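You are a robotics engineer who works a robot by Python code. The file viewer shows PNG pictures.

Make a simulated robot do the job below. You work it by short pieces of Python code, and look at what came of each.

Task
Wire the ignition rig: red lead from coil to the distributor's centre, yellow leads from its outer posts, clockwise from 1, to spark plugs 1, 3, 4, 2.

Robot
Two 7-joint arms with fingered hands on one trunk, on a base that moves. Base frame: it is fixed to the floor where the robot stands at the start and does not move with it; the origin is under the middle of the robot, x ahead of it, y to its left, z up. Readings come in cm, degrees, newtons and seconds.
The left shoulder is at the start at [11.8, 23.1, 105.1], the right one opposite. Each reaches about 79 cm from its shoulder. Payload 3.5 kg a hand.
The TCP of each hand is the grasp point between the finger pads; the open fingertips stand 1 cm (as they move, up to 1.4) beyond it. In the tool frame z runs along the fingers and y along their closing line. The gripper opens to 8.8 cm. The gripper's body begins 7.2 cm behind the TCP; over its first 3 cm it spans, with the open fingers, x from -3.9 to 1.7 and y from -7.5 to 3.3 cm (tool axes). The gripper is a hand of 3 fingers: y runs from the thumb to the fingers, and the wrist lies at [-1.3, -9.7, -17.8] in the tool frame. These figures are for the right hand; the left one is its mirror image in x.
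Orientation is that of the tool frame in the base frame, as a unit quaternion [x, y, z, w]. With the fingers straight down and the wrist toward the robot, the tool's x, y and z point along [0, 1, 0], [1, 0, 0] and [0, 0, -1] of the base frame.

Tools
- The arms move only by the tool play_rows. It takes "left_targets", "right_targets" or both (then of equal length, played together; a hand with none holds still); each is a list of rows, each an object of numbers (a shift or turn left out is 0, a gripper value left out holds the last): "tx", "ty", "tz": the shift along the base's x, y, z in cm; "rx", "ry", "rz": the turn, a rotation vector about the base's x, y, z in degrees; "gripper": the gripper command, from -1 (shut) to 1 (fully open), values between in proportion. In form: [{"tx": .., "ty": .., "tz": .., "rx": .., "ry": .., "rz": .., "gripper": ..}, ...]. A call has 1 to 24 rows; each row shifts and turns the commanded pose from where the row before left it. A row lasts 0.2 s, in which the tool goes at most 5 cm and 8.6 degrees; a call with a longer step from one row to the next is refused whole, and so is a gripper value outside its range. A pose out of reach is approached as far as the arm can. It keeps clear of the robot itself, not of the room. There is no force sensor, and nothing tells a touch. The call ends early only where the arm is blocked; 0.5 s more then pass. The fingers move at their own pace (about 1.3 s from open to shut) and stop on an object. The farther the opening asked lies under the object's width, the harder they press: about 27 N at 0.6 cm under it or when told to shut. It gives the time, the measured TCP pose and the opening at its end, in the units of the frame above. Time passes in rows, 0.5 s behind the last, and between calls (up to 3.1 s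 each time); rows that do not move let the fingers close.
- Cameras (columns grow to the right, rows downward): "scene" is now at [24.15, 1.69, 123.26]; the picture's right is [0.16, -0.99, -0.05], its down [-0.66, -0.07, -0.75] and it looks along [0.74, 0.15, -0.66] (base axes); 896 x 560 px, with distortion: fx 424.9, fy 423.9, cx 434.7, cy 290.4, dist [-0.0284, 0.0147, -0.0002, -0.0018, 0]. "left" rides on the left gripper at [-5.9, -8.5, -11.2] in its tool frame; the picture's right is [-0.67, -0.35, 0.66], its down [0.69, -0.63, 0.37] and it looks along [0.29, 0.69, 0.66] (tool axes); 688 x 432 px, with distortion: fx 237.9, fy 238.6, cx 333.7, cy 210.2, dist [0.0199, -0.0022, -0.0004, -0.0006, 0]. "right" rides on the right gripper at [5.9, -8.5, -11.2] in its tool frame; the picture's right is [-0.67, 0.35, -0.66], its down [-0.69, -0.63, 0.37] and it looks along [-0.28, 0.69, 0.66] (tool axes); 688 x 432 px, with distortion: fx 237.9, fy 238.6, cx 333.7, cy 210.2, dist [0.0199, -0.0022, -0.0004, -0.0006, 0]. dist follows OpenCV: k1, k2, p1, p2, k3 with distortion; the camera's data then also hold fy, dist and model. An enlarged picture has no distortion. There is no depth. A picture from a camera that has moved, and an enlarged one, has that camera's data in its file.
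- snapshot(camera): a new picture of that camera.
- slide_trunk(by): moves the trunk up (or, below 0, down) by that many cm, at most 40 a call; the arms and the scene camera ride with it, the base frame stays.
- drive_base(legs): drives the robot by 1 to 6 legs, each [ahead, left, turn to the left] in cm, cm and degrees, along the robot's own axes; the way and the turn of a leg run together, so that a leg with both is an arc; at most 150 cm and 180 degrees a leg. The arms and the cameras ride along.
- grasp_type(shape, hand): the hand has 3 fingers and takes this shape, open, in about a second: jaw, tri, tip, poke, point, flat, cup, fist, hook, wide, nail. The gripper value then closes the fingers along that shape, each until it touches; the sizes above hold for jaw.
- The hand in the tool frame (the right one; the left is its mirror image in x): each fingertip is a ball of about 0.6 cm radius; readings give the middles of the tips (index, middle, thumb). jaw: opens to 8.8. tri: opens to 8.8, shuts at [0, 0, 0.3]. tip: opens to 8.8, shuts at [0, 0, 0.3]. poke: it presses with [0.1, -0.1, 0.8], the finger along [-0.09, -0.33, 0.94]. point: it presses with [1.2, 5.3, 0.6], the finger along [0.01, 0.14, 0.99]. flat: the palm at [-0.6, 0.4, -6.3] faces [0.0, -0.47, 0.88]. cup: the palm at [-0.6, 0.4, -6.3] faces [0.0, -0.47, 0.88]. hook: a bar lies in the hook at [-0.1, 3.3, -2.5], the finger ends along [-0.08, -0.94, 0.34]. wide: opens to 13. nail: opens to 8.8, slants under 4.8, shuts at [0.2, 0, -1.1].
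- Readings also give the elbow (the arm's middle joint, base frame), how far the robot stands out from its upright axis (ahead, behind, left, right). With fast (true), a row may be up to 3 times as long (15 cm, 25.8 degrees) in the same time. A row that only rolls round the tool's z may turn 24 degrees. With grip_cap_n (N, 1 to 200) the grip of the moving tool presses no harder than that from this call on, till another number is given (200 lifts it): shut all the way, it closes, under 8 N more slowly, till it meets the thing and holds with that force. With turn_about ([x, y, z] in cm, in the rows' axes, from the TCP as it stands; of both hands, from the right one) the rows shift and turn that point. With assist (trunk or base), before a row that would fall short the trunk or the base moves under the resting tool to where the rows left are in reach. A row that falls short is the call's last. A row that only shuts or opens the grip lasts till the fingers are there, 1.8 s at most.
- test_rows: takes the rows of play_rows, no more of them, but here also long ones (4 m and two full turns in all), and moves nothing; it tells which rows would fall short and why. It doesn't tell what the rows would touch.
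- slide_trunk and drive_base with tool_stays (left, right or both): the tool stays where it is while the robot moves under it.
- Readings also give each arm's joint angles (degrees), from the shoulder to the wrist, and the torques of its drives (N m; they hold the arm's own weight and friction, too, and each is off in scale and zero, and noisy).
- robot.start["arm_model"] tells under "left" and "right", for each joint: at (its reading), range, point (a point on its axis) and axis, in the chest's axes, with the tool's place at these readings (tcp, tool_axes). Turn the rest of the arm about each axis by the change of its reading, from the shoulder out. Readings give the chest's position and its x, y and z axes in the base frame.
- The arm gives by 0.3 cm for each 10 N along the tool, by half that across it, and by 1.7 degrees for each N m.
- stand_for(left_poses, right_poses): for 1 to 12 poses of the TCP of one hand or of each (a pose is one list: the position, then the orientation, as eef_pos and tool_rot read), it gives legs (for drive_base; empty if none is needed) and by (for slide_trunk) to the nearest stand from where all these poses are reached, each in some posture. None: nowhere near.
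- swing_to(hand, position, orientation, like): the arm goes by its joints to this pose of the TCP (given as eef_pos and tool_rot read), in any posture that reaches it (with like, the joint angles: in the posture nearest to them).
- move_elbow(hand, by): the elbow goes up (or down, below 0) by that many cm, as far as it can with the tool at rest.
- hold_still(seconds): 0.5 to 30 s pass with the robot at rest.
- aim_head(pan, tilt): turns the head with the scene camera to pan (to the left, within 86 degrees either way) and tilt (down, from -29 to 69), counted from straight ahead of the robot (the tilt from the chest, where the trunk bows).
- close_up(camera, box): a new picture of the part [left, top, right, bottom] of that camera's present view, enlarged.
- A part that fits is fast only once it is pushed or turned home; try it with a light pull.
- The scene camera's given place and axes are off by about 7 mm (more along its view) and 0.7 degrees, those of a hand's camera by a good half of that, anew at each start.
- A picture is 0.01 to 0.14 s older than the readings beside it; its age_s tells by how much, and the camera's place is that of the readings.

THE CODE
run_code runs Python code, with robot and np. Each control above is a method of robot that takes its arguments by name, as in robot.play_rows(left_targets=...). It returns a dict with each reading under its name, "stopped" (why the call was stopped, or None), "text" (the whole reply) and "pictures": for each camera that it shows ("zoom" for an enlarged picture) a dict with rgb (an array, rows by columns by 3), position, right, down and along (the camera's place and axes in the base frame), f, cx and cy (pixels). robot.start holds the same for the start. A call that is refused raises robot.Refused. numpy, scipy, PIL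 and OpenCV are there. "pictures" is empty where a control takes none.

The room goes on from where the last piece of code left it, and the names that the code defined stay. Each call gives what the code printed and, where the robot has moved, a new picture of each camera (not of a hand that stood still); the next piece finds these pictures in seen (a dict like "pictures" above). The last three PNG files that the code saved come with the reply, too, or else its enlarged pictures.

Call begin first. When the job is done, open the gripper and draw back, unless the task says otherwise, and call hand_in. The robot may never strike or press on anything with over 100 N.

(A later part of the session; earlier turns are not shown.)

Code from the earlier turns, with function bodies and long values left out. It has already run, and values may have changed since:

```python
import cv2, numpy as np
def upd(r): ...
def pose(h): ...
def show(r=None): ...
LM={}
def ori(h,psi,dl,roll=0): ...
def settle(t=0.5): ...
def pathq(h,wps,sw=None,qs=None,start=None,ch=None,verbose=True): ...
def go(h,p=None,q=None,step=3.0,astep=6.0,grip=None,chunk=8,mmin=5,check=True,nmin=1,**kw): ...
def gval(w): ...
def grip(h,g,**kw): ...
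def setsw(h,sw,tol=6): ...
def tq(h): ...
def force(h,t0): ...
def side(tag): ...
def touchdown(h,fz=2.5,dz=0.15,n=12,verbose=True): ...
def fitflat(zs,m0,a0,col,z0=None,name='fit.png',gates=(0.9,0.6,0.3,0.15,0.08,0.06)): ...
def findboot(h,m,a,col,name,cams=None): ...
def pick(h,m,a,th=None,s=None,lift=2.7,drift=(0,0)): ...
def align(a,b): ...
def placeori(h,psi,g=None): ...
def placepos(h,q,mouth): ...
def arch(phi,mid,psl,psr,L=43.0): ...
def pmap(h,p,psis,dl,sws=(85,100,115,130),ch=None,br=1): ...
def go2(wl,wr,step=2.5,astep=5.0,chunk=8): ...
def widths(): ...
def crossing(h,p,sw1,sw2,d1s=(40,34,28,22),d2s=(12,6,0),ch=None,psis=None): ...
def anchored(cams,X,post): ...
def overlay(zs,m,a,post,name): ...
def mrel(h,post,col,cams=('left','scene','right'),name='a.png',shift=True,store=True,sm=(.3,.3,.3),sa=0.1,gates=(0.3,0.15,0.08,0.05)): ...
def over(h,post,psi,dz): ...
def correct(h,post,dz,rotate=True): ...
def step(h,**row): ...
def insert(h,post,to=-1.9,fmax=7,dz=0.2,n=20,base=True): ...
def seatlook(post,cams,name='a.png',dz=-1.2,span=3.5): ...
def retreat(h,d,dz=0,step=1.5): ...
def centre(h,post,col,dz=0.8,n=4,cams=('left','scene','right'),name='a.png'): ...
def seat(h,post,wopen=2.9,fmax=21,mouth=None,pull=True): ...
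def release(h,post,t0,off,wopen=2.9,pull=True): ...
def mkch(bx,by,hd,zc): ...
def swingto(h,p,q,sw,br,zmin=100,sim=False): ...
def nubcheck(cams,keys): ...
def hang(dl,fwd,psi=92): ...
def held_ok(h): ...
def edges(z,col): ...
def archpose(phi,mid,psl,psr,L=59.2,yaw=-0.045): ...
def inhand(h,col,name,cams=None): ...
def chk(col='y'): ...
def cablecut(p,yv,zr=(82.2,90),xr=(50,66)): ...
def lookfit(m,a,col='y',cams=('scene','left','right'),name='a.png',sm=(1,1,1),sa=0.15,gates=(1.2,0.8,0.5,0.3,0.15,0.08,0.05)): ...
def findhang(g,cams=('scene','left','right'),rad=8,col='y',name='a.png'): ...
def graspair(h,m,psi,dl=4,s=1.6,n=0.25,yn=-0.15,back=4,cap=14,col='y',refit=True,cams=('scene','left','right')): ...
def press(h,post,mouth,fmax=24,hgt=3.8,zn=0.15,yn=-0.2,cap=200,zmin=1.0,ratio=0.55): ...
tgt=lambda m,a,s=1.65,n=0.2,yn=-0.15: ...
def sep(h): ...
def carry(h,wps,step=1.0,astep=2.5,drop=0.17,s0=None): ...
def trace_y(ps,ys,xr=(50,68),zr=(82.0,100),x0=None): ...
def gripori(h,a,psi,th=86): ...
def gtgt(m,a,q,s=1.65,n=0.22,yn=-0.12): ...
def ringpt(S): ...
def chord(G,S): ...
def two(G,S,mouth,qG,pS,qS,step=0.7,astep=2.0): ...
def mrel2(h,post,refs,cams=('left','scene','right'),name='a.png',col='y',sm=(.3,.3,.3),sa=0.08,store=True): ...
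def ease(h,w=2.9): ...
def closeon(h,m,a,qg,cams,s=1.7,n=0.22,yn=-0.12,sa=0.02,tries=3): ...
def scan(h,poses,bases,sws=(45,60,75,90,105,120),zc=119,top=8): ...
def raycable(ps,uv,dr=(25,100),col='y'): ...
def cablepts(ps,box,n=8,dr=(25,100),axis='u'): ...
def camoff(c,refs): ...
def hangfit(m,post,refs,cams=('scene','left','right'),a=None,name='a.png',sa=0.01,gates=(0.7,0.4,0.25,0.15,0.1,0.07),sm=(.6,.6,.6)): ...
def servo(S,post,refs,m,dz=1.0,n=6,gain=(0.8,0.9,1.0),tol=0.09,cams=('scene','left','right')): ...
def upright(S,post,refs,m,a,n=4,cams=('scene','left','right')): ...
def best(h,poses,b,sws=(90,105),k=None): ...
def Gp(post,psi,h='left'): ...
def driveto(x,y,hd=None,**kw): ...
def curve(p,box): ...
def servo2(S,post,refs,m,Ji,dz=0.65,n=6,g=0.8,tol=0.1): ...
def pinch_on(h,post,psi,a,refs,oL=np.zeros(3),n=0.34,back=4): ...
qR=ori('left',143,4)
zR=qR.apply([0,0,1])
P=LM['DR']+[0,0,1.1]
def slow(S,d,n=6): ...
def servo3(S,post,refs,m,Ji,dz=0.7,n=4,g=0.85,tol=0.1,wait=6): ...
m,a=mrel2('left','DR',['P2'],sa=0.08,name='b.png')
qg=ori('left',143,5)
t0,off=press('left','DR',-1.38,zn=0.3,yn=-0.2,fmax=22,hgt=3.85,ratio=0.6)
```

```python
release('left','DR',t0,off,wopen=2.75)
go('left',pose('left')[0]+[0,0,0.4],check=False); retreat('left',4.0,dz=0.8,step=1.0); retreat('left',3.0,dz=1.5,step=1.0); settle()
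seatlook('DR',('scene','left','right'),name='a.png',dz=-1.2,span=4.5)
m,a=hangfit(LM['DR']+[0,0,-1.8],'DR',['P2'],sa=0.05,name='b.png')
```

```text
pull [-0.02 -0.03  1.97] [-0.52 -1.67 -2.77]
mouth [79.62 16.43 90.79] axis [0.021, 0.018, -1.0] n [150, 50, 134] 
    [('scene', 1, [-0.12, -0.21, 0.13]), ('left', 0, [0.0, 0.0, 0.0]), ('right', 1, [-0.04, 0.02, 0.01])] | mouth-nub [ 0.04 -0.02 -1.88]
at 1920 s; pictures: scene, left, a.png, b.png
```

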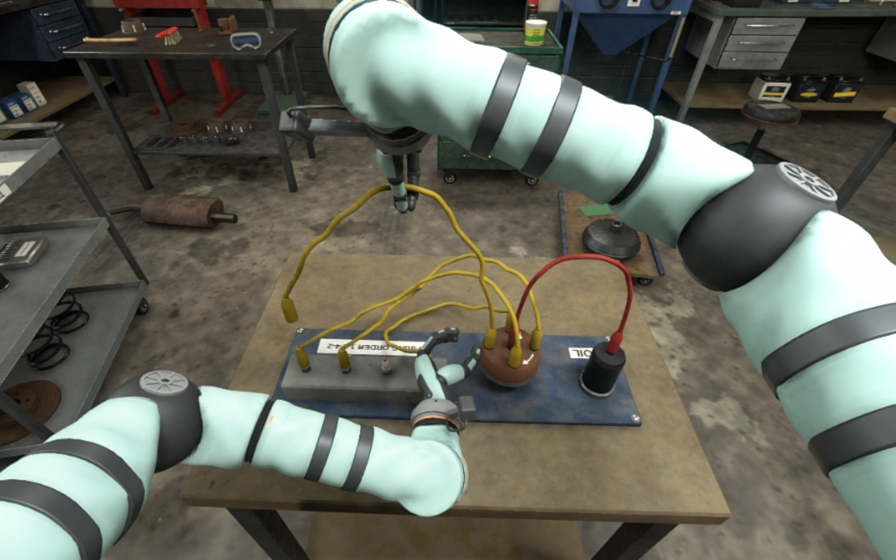

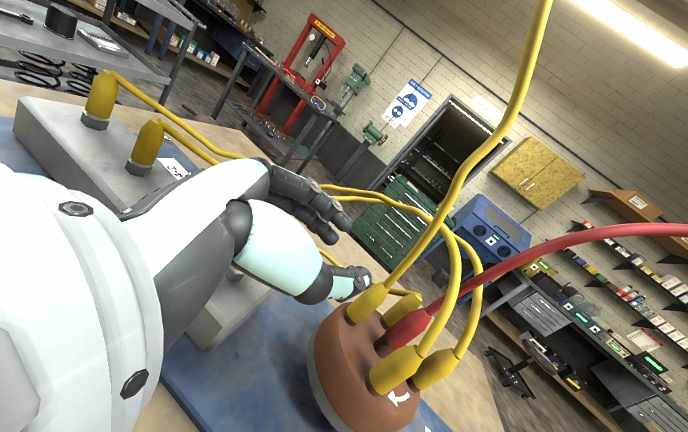

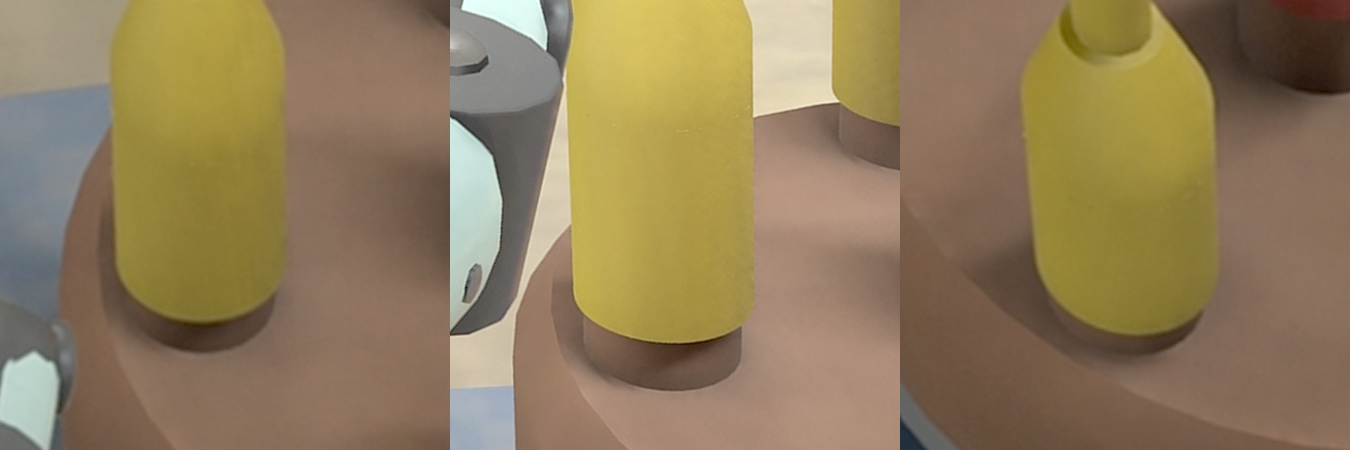

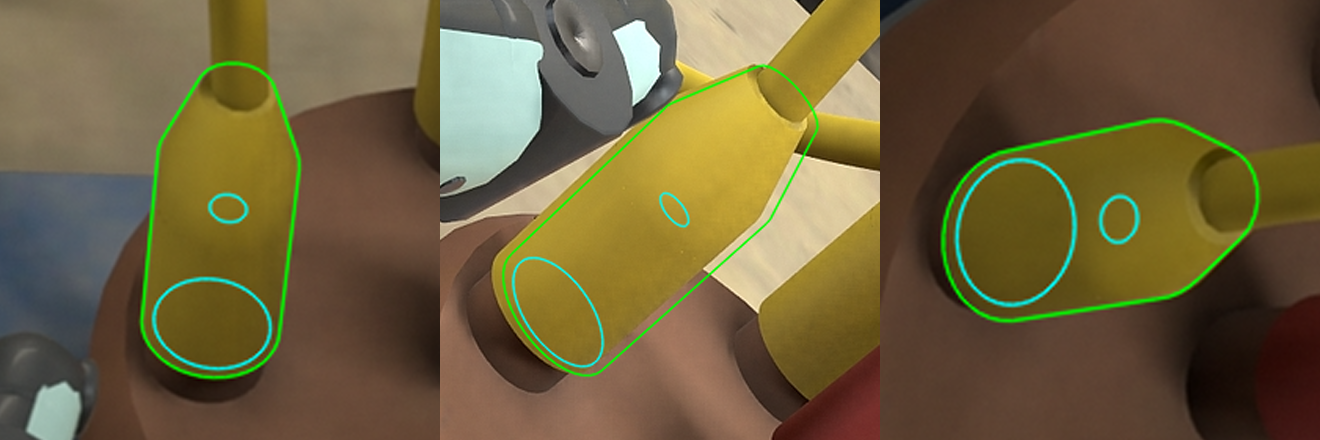

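```python
retreat('left',6,dz=2)
pS,qS_=pose('right'); print(pS)
Sp=[(pS,qS_),([84,6,116],ori('right',-93,100)),([83.5,9,113],ori('right',-93,110)),([83.5,9,109],ori('right',-93,110))]
for b in [(x,y,hd,123) for x in (134,138,142) for y in (12,16,20) for hd in (185,195)]:
    print(b,'S',best('right',Sp,b,(75,90),0),'P2',[best('left',Gp('P2',p),b,k=1) for p in (163,170)])
```

```text
[ 83.16   3.65 119.39]
(134, 12, 185, 123) S (21, 90) P2 [(-1, 0), (-1, 0)]
(134, 12, 195, 123) S (9, 90) P2 [(22, 90), (-1, 0)]
(134, 16, 185, 123) S (22, 90) P2 [(17, 90), (-1, 0)]
(134, 16, 195, 123) S (10, 90) P2 [(31, 90), (11, 90)]
(134, 20, 185, 123) S (26, 90) P2 [(27, 90), (6, 90)]
(134, 20, 195, 123) S (13, 90) P2 [(33, 90), (23, 90)]
(138, 12, 185, 123) S (31, 90) P2 [(21, 90), (-1, 0)]
(138, 12, 195, 123) S (21, 90) P2 [(35, 90), (20, 90)]
(138, 16, 185, 123) S (33, 90) P2 [(31, 90), (11, 90)]
(138, 16, 195, 123) S (22, 90) P2 [(42, 90), (27, 90)]
(138, 20, 185, 123) S (29, 90) P2 [(33, 90), (23, 90)]
(138, 20, 195, 123) S (25, 90) P2 [(40, 90), (35, 90)]
(142, 12, 185, 123) S (41, 90) P2 [(35, 90), (20, 90)]
(142, 12, 195, 123) S (31, 90) P2 [(31, 90), (25, 90)]
(142, 16, 185, 123) S (34, 90) P2 [(42, 90), (27, 90)]
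(142, 16, 195, 123) S (32, 90) P2 [(37, 90), (32, 90)]
(142, 20, 185, 123) S (24, 90) P2 [(40, 90), (35, 90)]
(142, 20, 195, 123) S (35, 90) P2 [(41, 90), (39, 90)]
at 1921 s; pictures: scene, left
```

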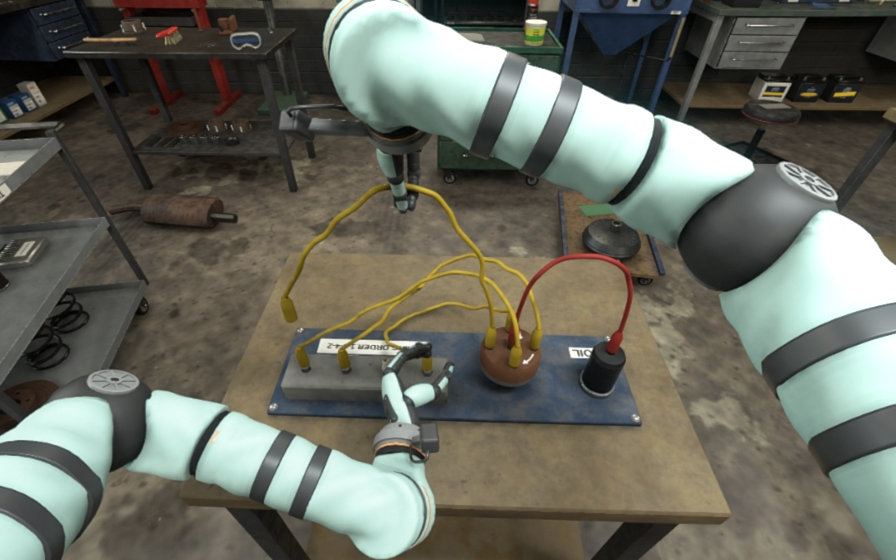

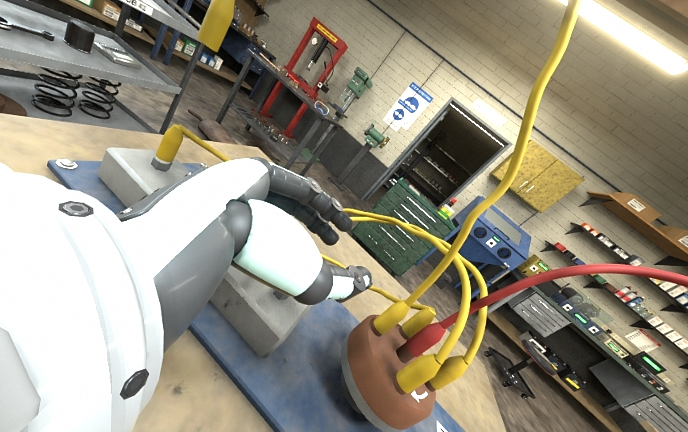

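```python
driveto(142,17,tool_stays='right'); upd(robot.aim_head(pan=10,tilt=40))
q2=ori('left',165,4); z2=q2.apply([0,0,1]); P=LM['P2']+[0,0,1.1]
go('left',[96,-1,98],ori('left',158,4)); go('left',P-9*z2+[0,0,3.0],q2,step=2); setsw('left',90); settle(2)
pS=pose('right')[0]; mS,aS=findhang(pS+[1.5,-15,-19],rad=5,name='b.png'); print('offset',mS-pS)
go('right',[83.5,7,118],ori('right',-93,99),step=0.4,astep=1.0); settle(4)
pS=pose('right')[0]; mS,aS=findhang(pS+[1,-12.5,-20],rad=4.4); print('offset',mS-pS,mS-LM['P2']); show()
```

```text
base [142.22, 16.61, -175.0]
left sw 94 [57.6, 39.5, -96.8, 104.8, 106.2, 128.7, -20.5]
coarse [ 86.92 -12.64 102.22] 2.58
mouth [ 86.46 -12.99 102.18] axis [0.017, 0.001, -1.0] n [162, 120] 
offset [  3.24 -16.35 -17.24]
coarse [86.91 -7.06 97.69] 2.07
mouth [87.48 -6.72 97.88] axis [0.139, 0.041, -0.989] n [98, 133] 
offset [  3.97 -13.76 -20.21] [ 3.53 -6.28  7.41]
left [92.61 -2.8  95.42] x [ 0.06 -0.02 -1.  ] y [-0.26 -0.96  0.  ] z [-0.96  0.26 -0.06] w 2.87 q [57.6, 39.5, -96.8, 104.8, 106.2, 128.7, -20.5] elb [117.66, -22.46, 109.54]
right [ 83.51   7.04 118.09] x [-0.04 -0.99 -0.16] y [-1.    0.05 -0.  ] z [ 0.01  0.16 -0.99] w 0.0 q [101.8, 10.7, -57.3, 51.3, 87.9, -118.6, 98.6] elb [107.29, 29.49, 128.97]
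t 1937.5 base [142.22, 16.61, -175.0] chest [143.12, 16.72, 123.09] trunk [-30.5, 14.9] out [63.0, 26.2, 43.8, 30.7]
at 1938 s; pictures: scene, right, left, b.png, a.png
```

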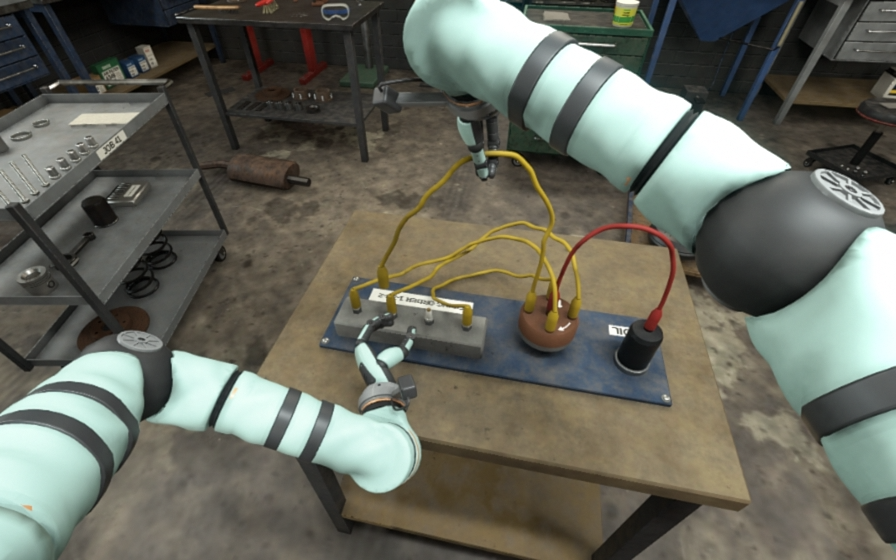

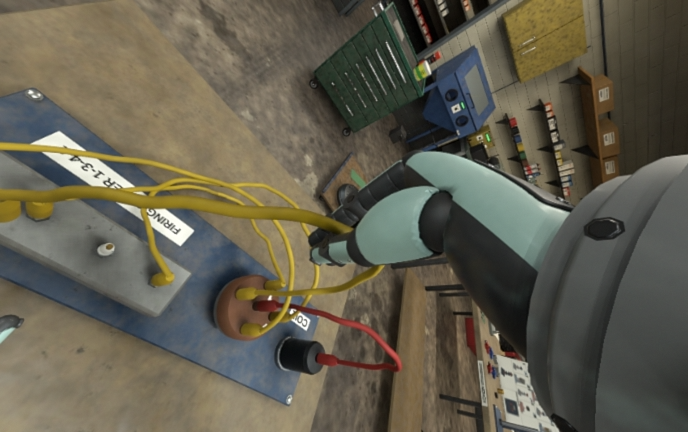

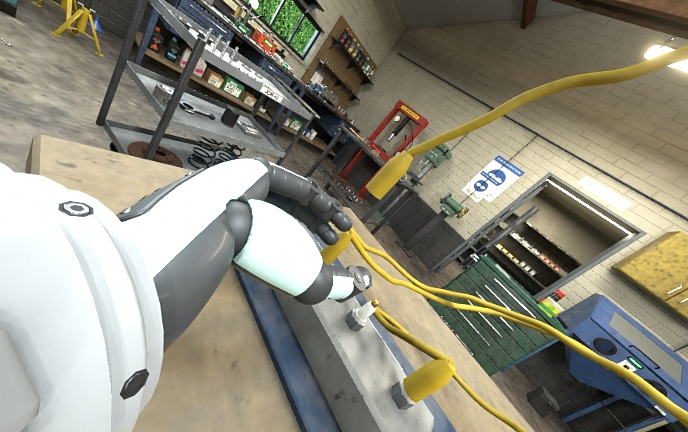

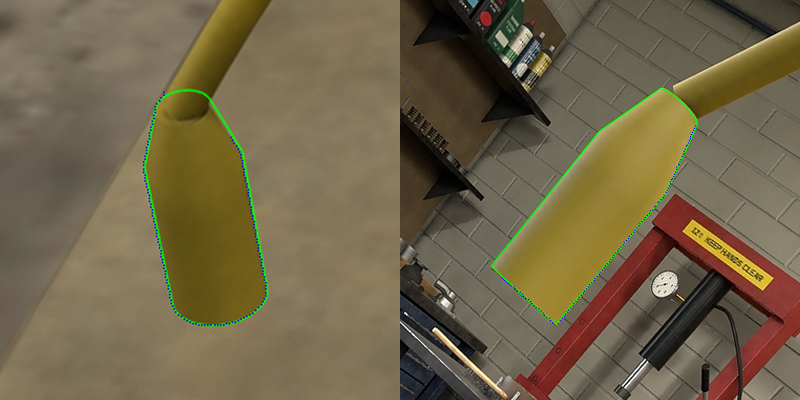

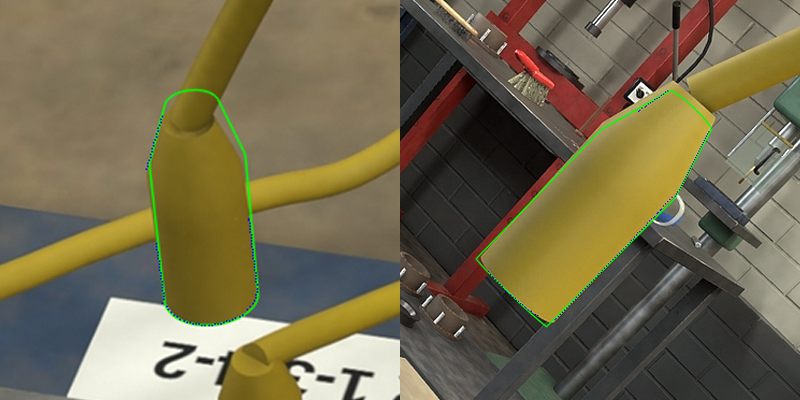

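```python
w=([83.8,9.8,116],ori('right',-103,107))
c=pathq('right',[w,([83.5,10,111],ori('right',-103,107))])
if c['m']>12:
    go('right',*w,step=0.3,astep=1.0); settle(5)
    pS=pose('right')[0]; mS,aS=findhang(pS+[1.5,-12,-21.5],rad=4.0); mS,aS=hangfit(mS,'P2',['P2']); print('offset',mS-pS,mS-LM['P2']); show()
```

```text
right [ 83.8   9.8 116. ] sw 79 [ 101    7  -59   45   89 -131  108] minmargin 30 ez 128 jump 4
   right [ 83.5  10.  111. ] sw 79 [  96    7  -61   47   85 -126  108] minmargin 30 ez 125 jump 4
coarse [87.3  -1.73 94.1 ] 1.59
mouth [86.67 -2.06 93.79] axis [-0.135, -0.099, -0.986] n [82, 96] 
mouth [87.03 -1.72 93.91] axis [-0.019, -0.005, -1.0] n [143, 171] 
    [('scene', 1, [-0.09, -0.23, 0.14]), ('left', 1, [0.04, -0.05, -0.06])] | mouth-nub [ 3.08 -1.27  3.45]
offset [  3.23 -11.59 -22.09] [ 3.08 -1.27  3.45]
left [92.61 -2.81 95.42] x [ 0.06 -0.02 -1.  ] y [-0.26 -0.96  0.  ] z [-0.96  0.26 -0.06] w 2.87 q [57.6, 39.5, -96.8, 104.8, 106.2, 128.7, -20.5] elb [117.66, -22.46, 109.54]
right [ 83.8    9.87 116.  ] x [-0.22 -0.93 -0.29] y [-0.97  0.23  0.01] z [ 0.06  0.29 -0.96] w 0.0 q [101.8, 7.7, -61.1, 46.3, 91.9, -130.3, 109.3] elb [107.71, 27.92, 128.31]
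t 1947.2 base [142.22, 16.61, -175.0] chest [143.12, 16.72, 123.09] trunk [-30.5, 14.9] out [62.9, 26.2, 43.8, 30.9]
at 1947 s; pictures: scene, right, a.png
```

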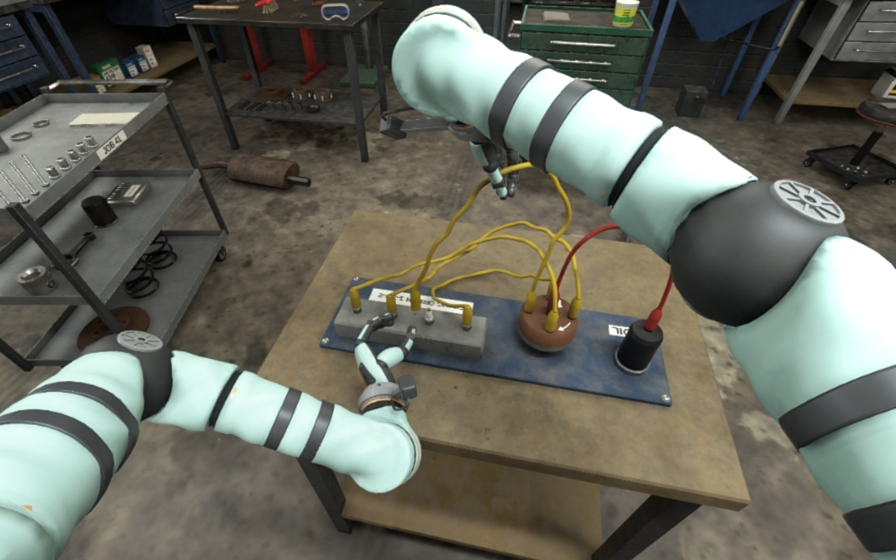

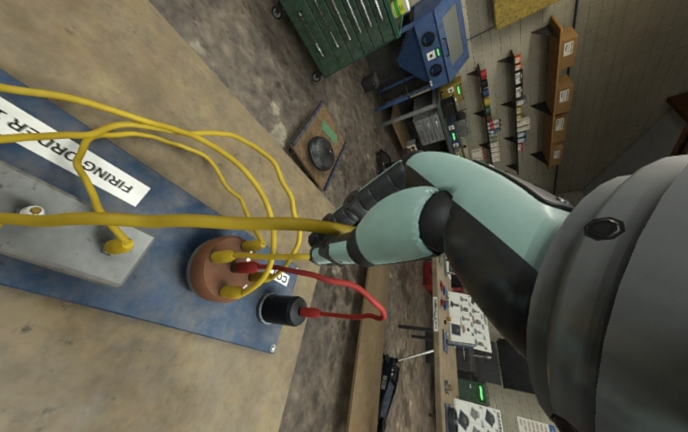

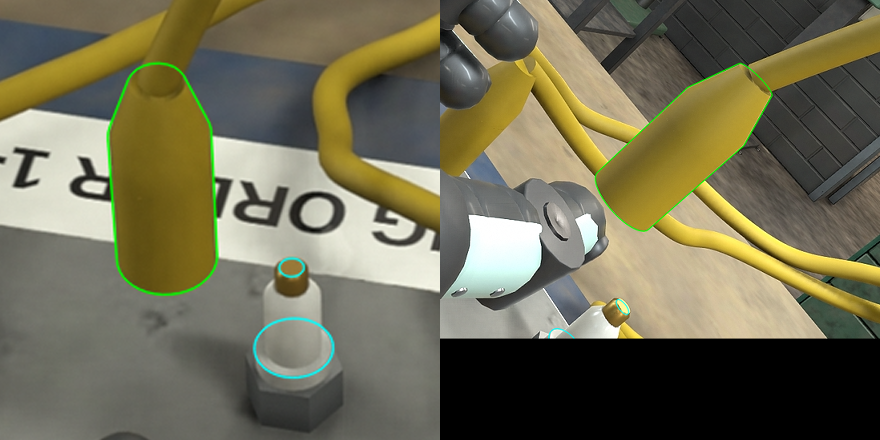

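```python
driveto(139.8,16.5,tool_stays='both'); setsw('left',90)
slow('right',[-2.2,0.8,-1.2],n=14); settle(6)
pS=pose('right')[0]; m,a=findhang(LM['P2']+[0.6,-0.3,2.0],cams=('scene','left'),rad=2.0); m,a=hangfit(m,'P2',['P2']); show()
```

```text
base [139.7, 16.76, -174.8]
left sw 91 [55.4, 40.2, -96.8, 108.9, 99.7, 134.4, -25.9]
coarse [83.35  0.06 92.46] 1.79
mouth [82.75 -0.05 91.96] axis [-0.164, -0.025, -0.986] n [29, 171] 
mouth [82.65  0.03 91.85] axis [-0.004, -0.0, -1.0] n [122, 177, 142] 
    [('scene', 1, [-0.1, -0.23, 0.14]), ('left', 1, [0.02, -0.05, -0.03]), ('right', 0, [0.0, 0.0, 0.0])] | mouth-nub [-1.3   0.47  1.38]
left [92.56 -2.77 95.43] x [ 0.06 -0.02 -1.  ] y [-0.26 -0.96  0.  ] z [-0.96  0.26 -0.06] w 2.87 q [55.6, 40.6, -96.5, 109.7, 99.4, 134.9, -26.7] elb [115.9, -23.05, 108.86]
right [ 81.73  10.69 114.75] x [-0.22 -0.93 -0.29] y [-0.97  0.23  0.  ] z [ 0.06  0.29 -0.96] w 0.0 q [101.3, 11.5, -65.3, 52.5, 96.3, -130.2, 112.9] elb [104.61, 29.34, 127.89]
t 1958.4 base [139.7, 16.77, -174.8] chest [140.66, 16.68, 122.82] trunk [-30.6, 14.9] out [62.5, 24.8, 44.6, 30.6]
at 1958 s; pictures: scene, right, a.png
```

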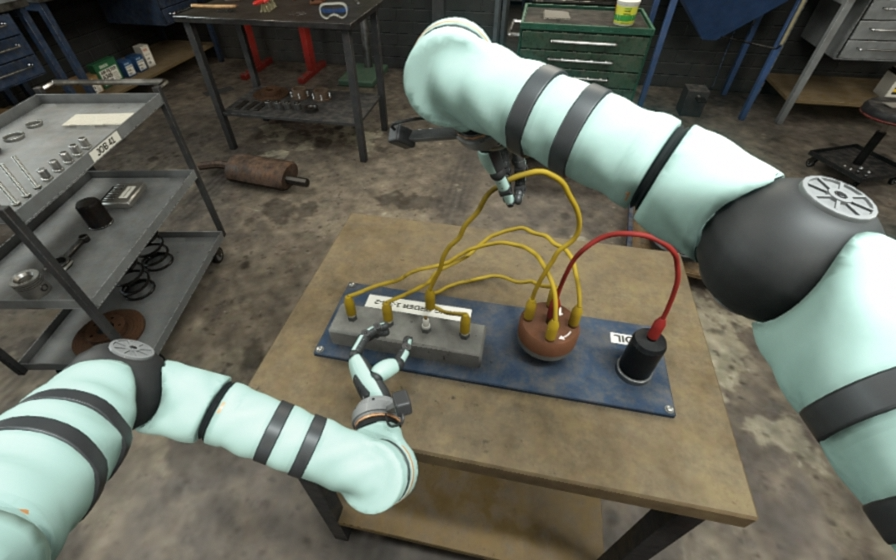

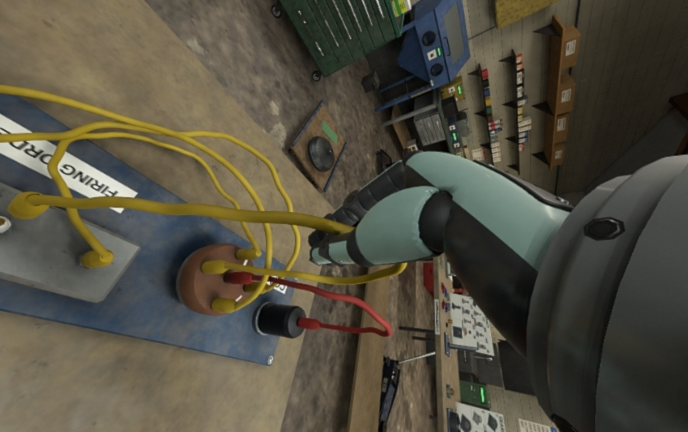

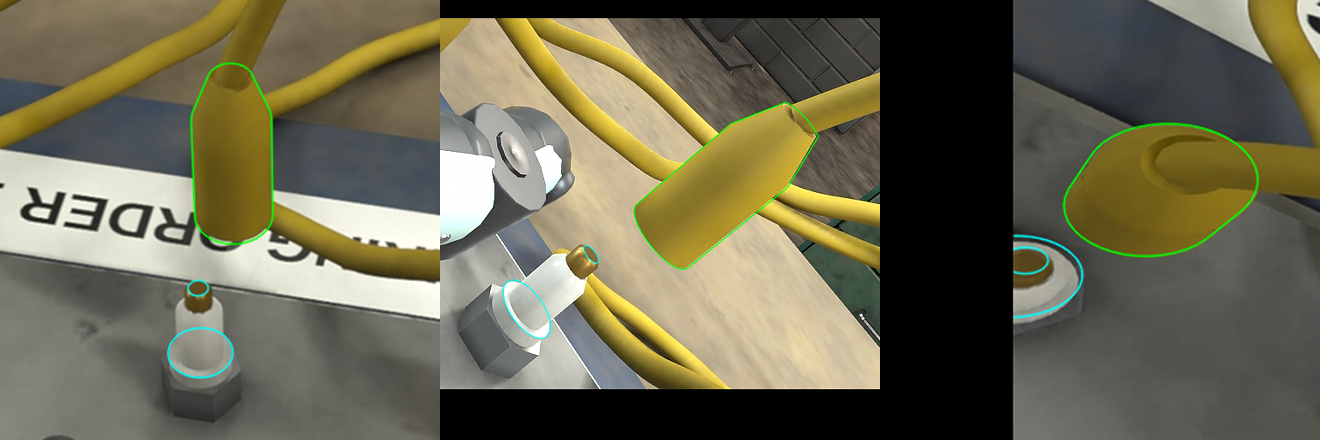

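```python
Jm2=np.array([[2.0,0,0],[0,1.4,-0.5],[0,-0.2,1.45]]); Ji2=np.linalg.inv(Jm2)
m,ok=servo3('right','P2',['P2'],m,Ji2,dz=0.7,n=5,g=0.85,wait=5); print(ok,m-LM['P2'],pose('right')[0])
```

```text
mouth [83.75  0.15 91.16] axis [-0.008, -0.002, -1.0] n [15, 174, 130] 
    [('scene', 0, [0.0, 0.0, 0.0]), ('left', 1, [0.03, -0.05, -0.03]), ('right', 0, [0.0, 0.0, 0.0])] | mouth-nub [-0.2   0.59  0.7 ]
mouth [83.51 -0.38 91.08] axis [-0.001, -0.0, -1.0] n [15, 172, 131] 
    [('scene', 0, [0.0, 0.0, 0.0]), ('left', 0, [0.0, 0.0, 0.0]), ('right', 0, [0.0, 0.0, 0.0])] | mouth-nub [-0.44  0.06  0.61]
mouth [84.08 -0.38 91.1 ] axis [-0.012, -0.002, -1.0] n [9, 168, 34] 
    [('scene', 0, [0.0, 0.0, 0.0]), ('left', 0, [0.0, 0.0, 0.0]), ('right', 0, [0.0, 0.0, 0.0])] | mouth-nub [0.13 0.07 0.63]
mouth [84.05 -0.35 91.21] axis [-0.006, -0.0, -1.0] n [9, 178, 142] 
    [('scene', 0, [0.0, 0.0, 0.0]), ('left', 0, [0.0, 0.0, 0.0]), ('right', 0, [0.0, 0.0, 0.0])] | mouth-nub [0.1  0.09 0.74]
mouth [83.91 -0.55 91.26] axis [-0.015, 0.001, -1.0] n [30, 166, 37] 
    [('scene', 0, [0.0, 0.0, 0.0]), ('left', 0, [0.0, 0.0, 0.0]), ('right', 0, [0.0, 0.0, 0.0])] | mouth-nub [-0.04 -0.11  0.79]
True [-0.04 -0.11  0.79] [ 82.29   9.8  114.25]
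at 1991 s; pictures: scene, right, a.png
```

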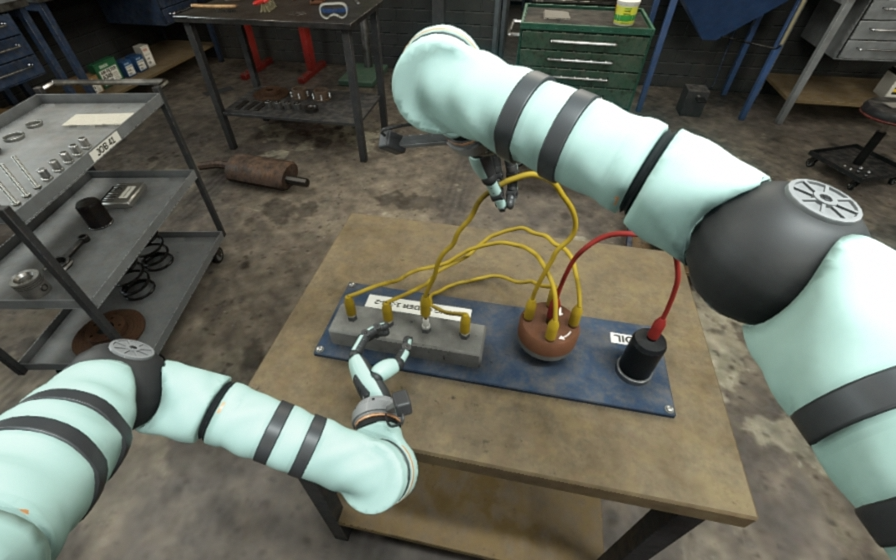

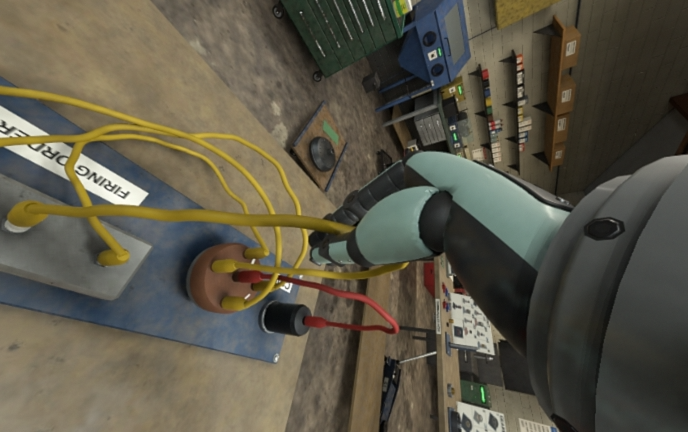

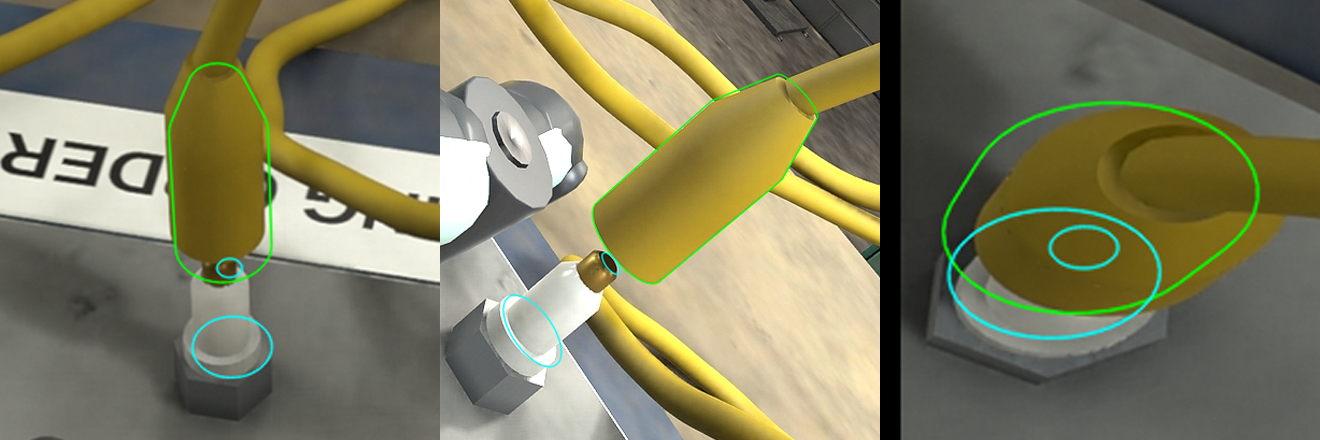

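```python
FB={'scene':np.array([-0.10,-0.23,0.14]),'left':np.array([0.025,-0.05,-0.03]),'right':np.zeros(3)}
_camoff=camoff
def camoff(c,refs):
    o,n=_camoff(c,refs)
    return (o,n) if n else (FB[c],0)
settle(2)
m,a=hangfit(m,'P2',['P2'],cams=('scene','left'),name='a.png')
m_,a_=hangfit(m,'P2',['P2'],name='b.png')
```

```text
mouth [83.64 -0.54 91.16] axis [-0.011, -0.004, -1.0] n [105, 168] 
    [('scene', 0, [-0.1, -0.23, 0.14]), ('left', 0, [0.02, -0.05, -0.03])] | mouth-nub [-0.31 -0.1   0.69]
mouth [83.84 -0.49 91.27] axis [-0.014, -0.002, -1.0] n [107, 173, 66] 
    [('scene', 0, [-0.1, -0.23, 0.14]), ('left', 0, [0.02, -0.05, -0.03]), ('right', 0, [0.0, 0.0, 0.0])] | mouth-nub [-0.11 -0.05  0.81]
at 1993 s; pictures: scene, a.png, b.png
```

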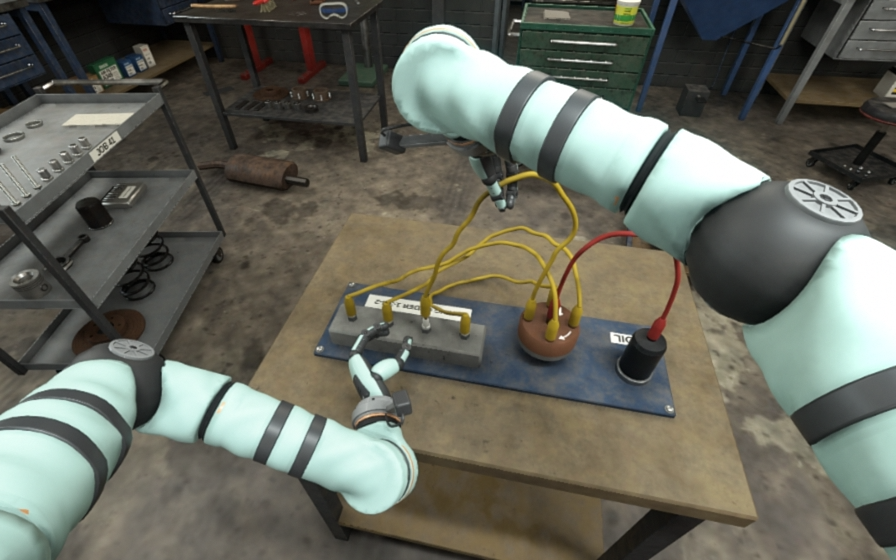

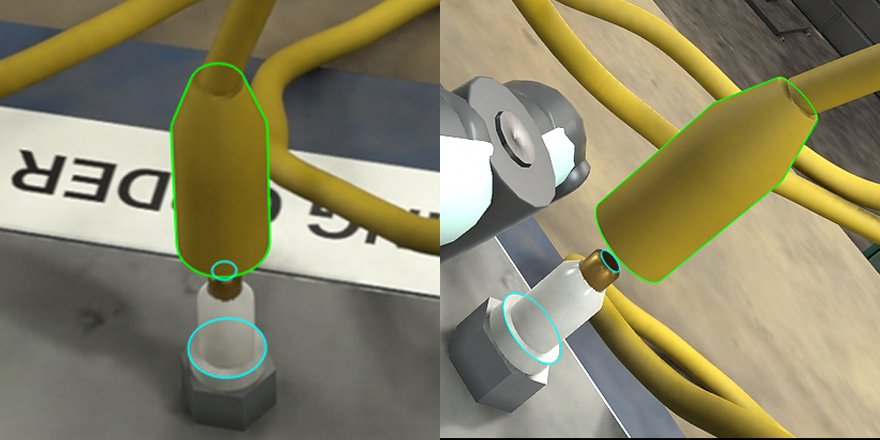

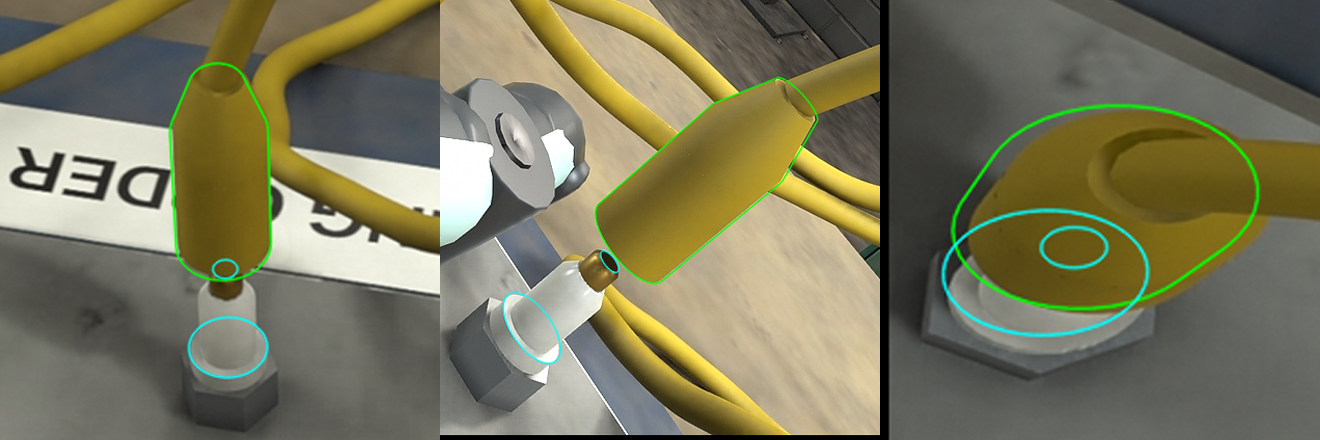

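```python
slow('right',Ji2@np.array([0.27,0.06,-0.1]),n=6); settle(5)
m,a=hangfit(m+[0.25,0.05,-0.1],'P2',['P2'],cams=('scene','left'),name='a.png')
m_,a_=hangfit(m,'P2',['P2'],name='b.png')
```

```text
mouth [83.72 -0.43 91.08] axis [-0.006, -0.003, -1.0] n [100, 178] 
    [('scene', 0, [-0.1, -0.23, 0.14]), ('left', 1, [0.03, -0.05, -0.04])] | mouth-nub [-0.23  0.01  0.62]
mouth [83.83 -0.43 91.14] axis [0.001, -0.004, -1.0] n [98, 179, 144] 
    [('scene', 0, [-0.1, -0.23, 0.14]), ('left', 1, [0.03, -0.05, -0.04]), ('right', 0, [0.0, 0.0, 0.0])] | mouth-nub [-0.12  0.01  0.67]
at 1999 s; pictures: scene, a.png, b.png
```

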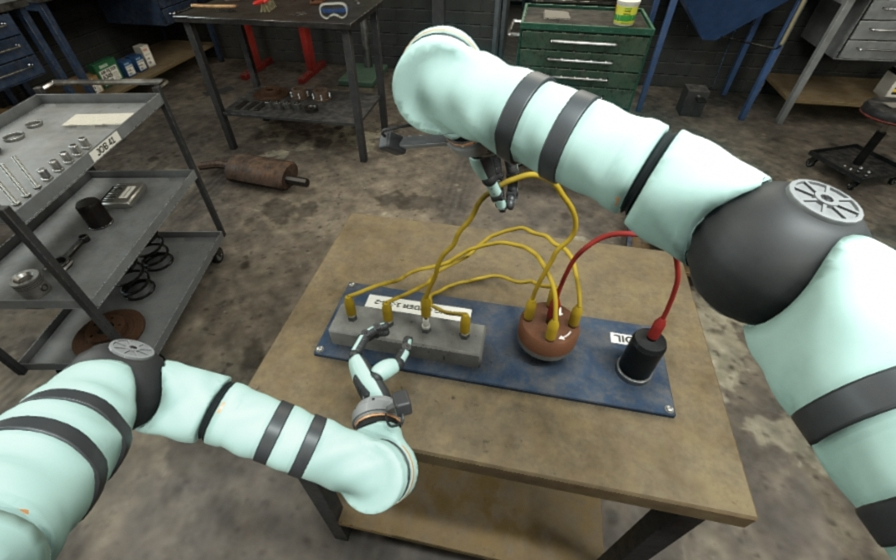

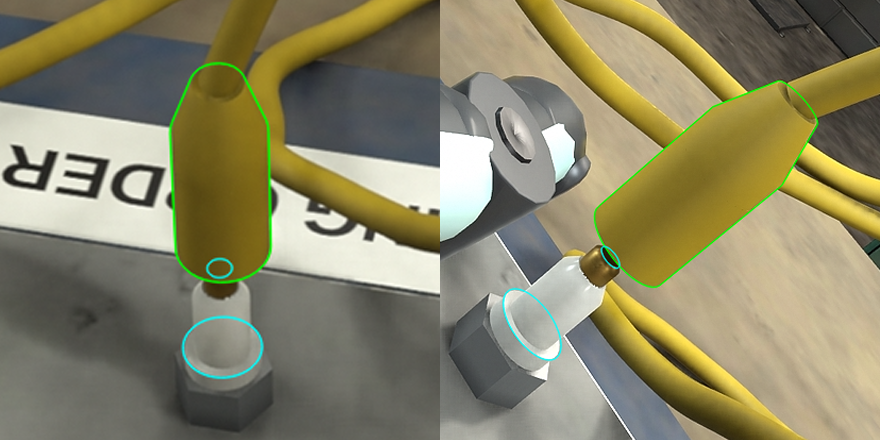

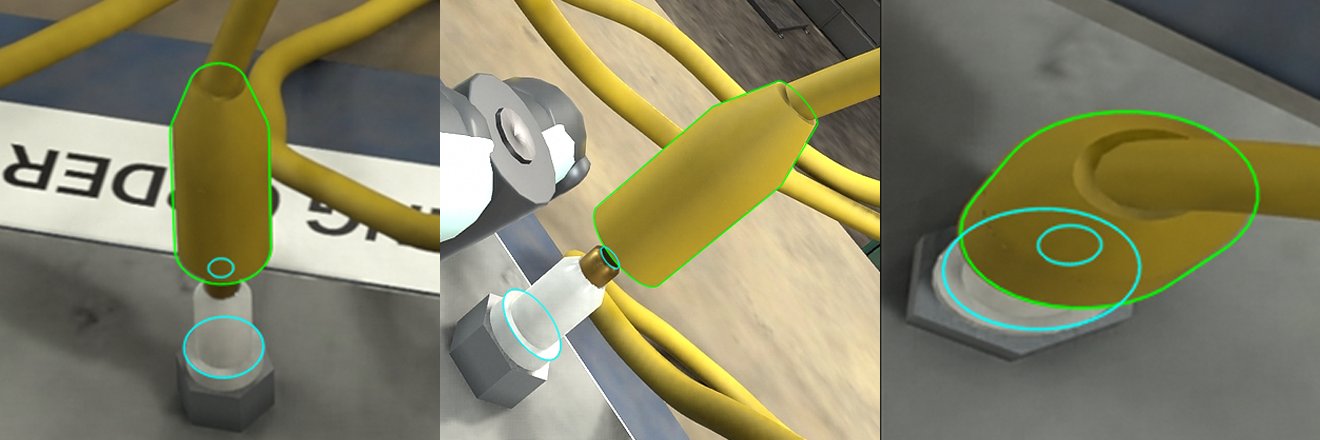

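```python
slow('right',[0.13,0,0],n=5); settle(4)
m,a=hangfit(m+[0.2,0,0],'P2',['P2'],cams=('scene','left'),name='b.png')
e=m-LM['P2']
if np.linalg.norm(e[:2])<0.16:
    d=Ji2@np.array([0.05-e[0],-e[1],-1.6]); print(d); slow('right',d,n=8); settle(1.0)
    m,a=hangfit(LM['P2']+[0,0,-0.6],'P2',['P2'],sa=0.15); print(m-LM['P2'],a)
```

```text
mouth [84.15 -0.27 91.05] axis [0.005, 0.002, -1.0] n [111, 154] 
    [('scene', 0, [-0.1, -0.23, 0.14]), ('left', 1, [0.07, -0.03, -0.13])] | mouth-nub [0.2  0.17 0.59]
at 2004 s; pictures: scene, b.png
```

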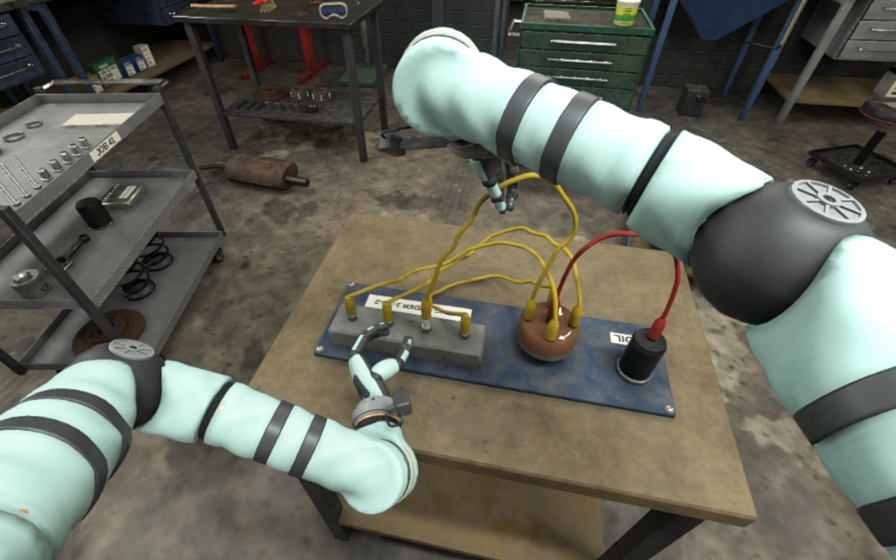

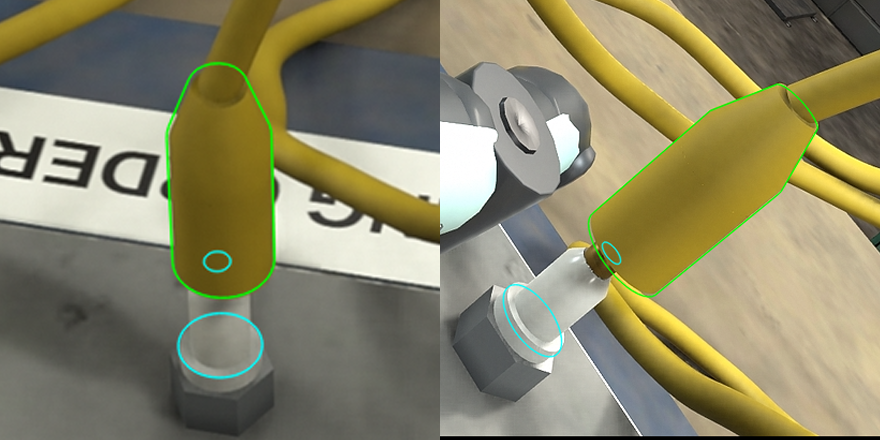

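```python
for i in range(4):
    m,a=hangfit(m,'P2',[],cams=('scene','left'),name='b.png'); e=m-LM['P2']
    if np.linalg.norm(e[:2])<0.15: break
    slow('right',Ji2@np.array([-e[0],-e[1],0.55-e[2]])*0.65,n=5); settle(4)
if np.linalg.norm(e[:2])<0.15:
    d=Ji2@np.array([-e[0],-e[1],-1.55]); print(d); slow('right',d,n=8); settle(1.0)
    m,a=hangfit(LM['P2']+[0,0,-0.6],'P2',[],sa=0.15); print(m-LM['P2'],a)
```

```text
mouth [84.06 -0.29 90.94] axis [-0.006, -0.003, -1.0] n [111, 152] 
    [('scene', 0, [-0.1, -0.23, 0.14]), ('left', 0, [0.02, -0.05, -0.03])] | mouth-nub [0.11 0.15 0.47]
mouth [84.04 -0.44 90.99] axis [-0.003, -0.002, -1.0] n [121, 172] 
    [('scene', 0, [-0.1, -0.23, 0.14]), ('left', 0, [0.02, -0.05, -0.03])] | mouth-nub [ 0.09 -0.    0.52]
[-0.05 -0.4  -1.12]
mouth [83.96 -0.4  89.9 ] axis [-0.017, 0.418, -0.908] n [136, 178, 171] 
    [('scene', 0, [-0.1, -0.23, 0.14]), ('left', 0, [0.02, -0.05, -0.03]), ('right', 0, [0.0, 0.0, 0.0])] | mouth-nub [ 0.02  0.04 -0.56]
[ 0.02  0.04 -0.56] [-0.02  0.42 -0.91]
at 2013 s; pictures: scene, right, b.png, a.png
```

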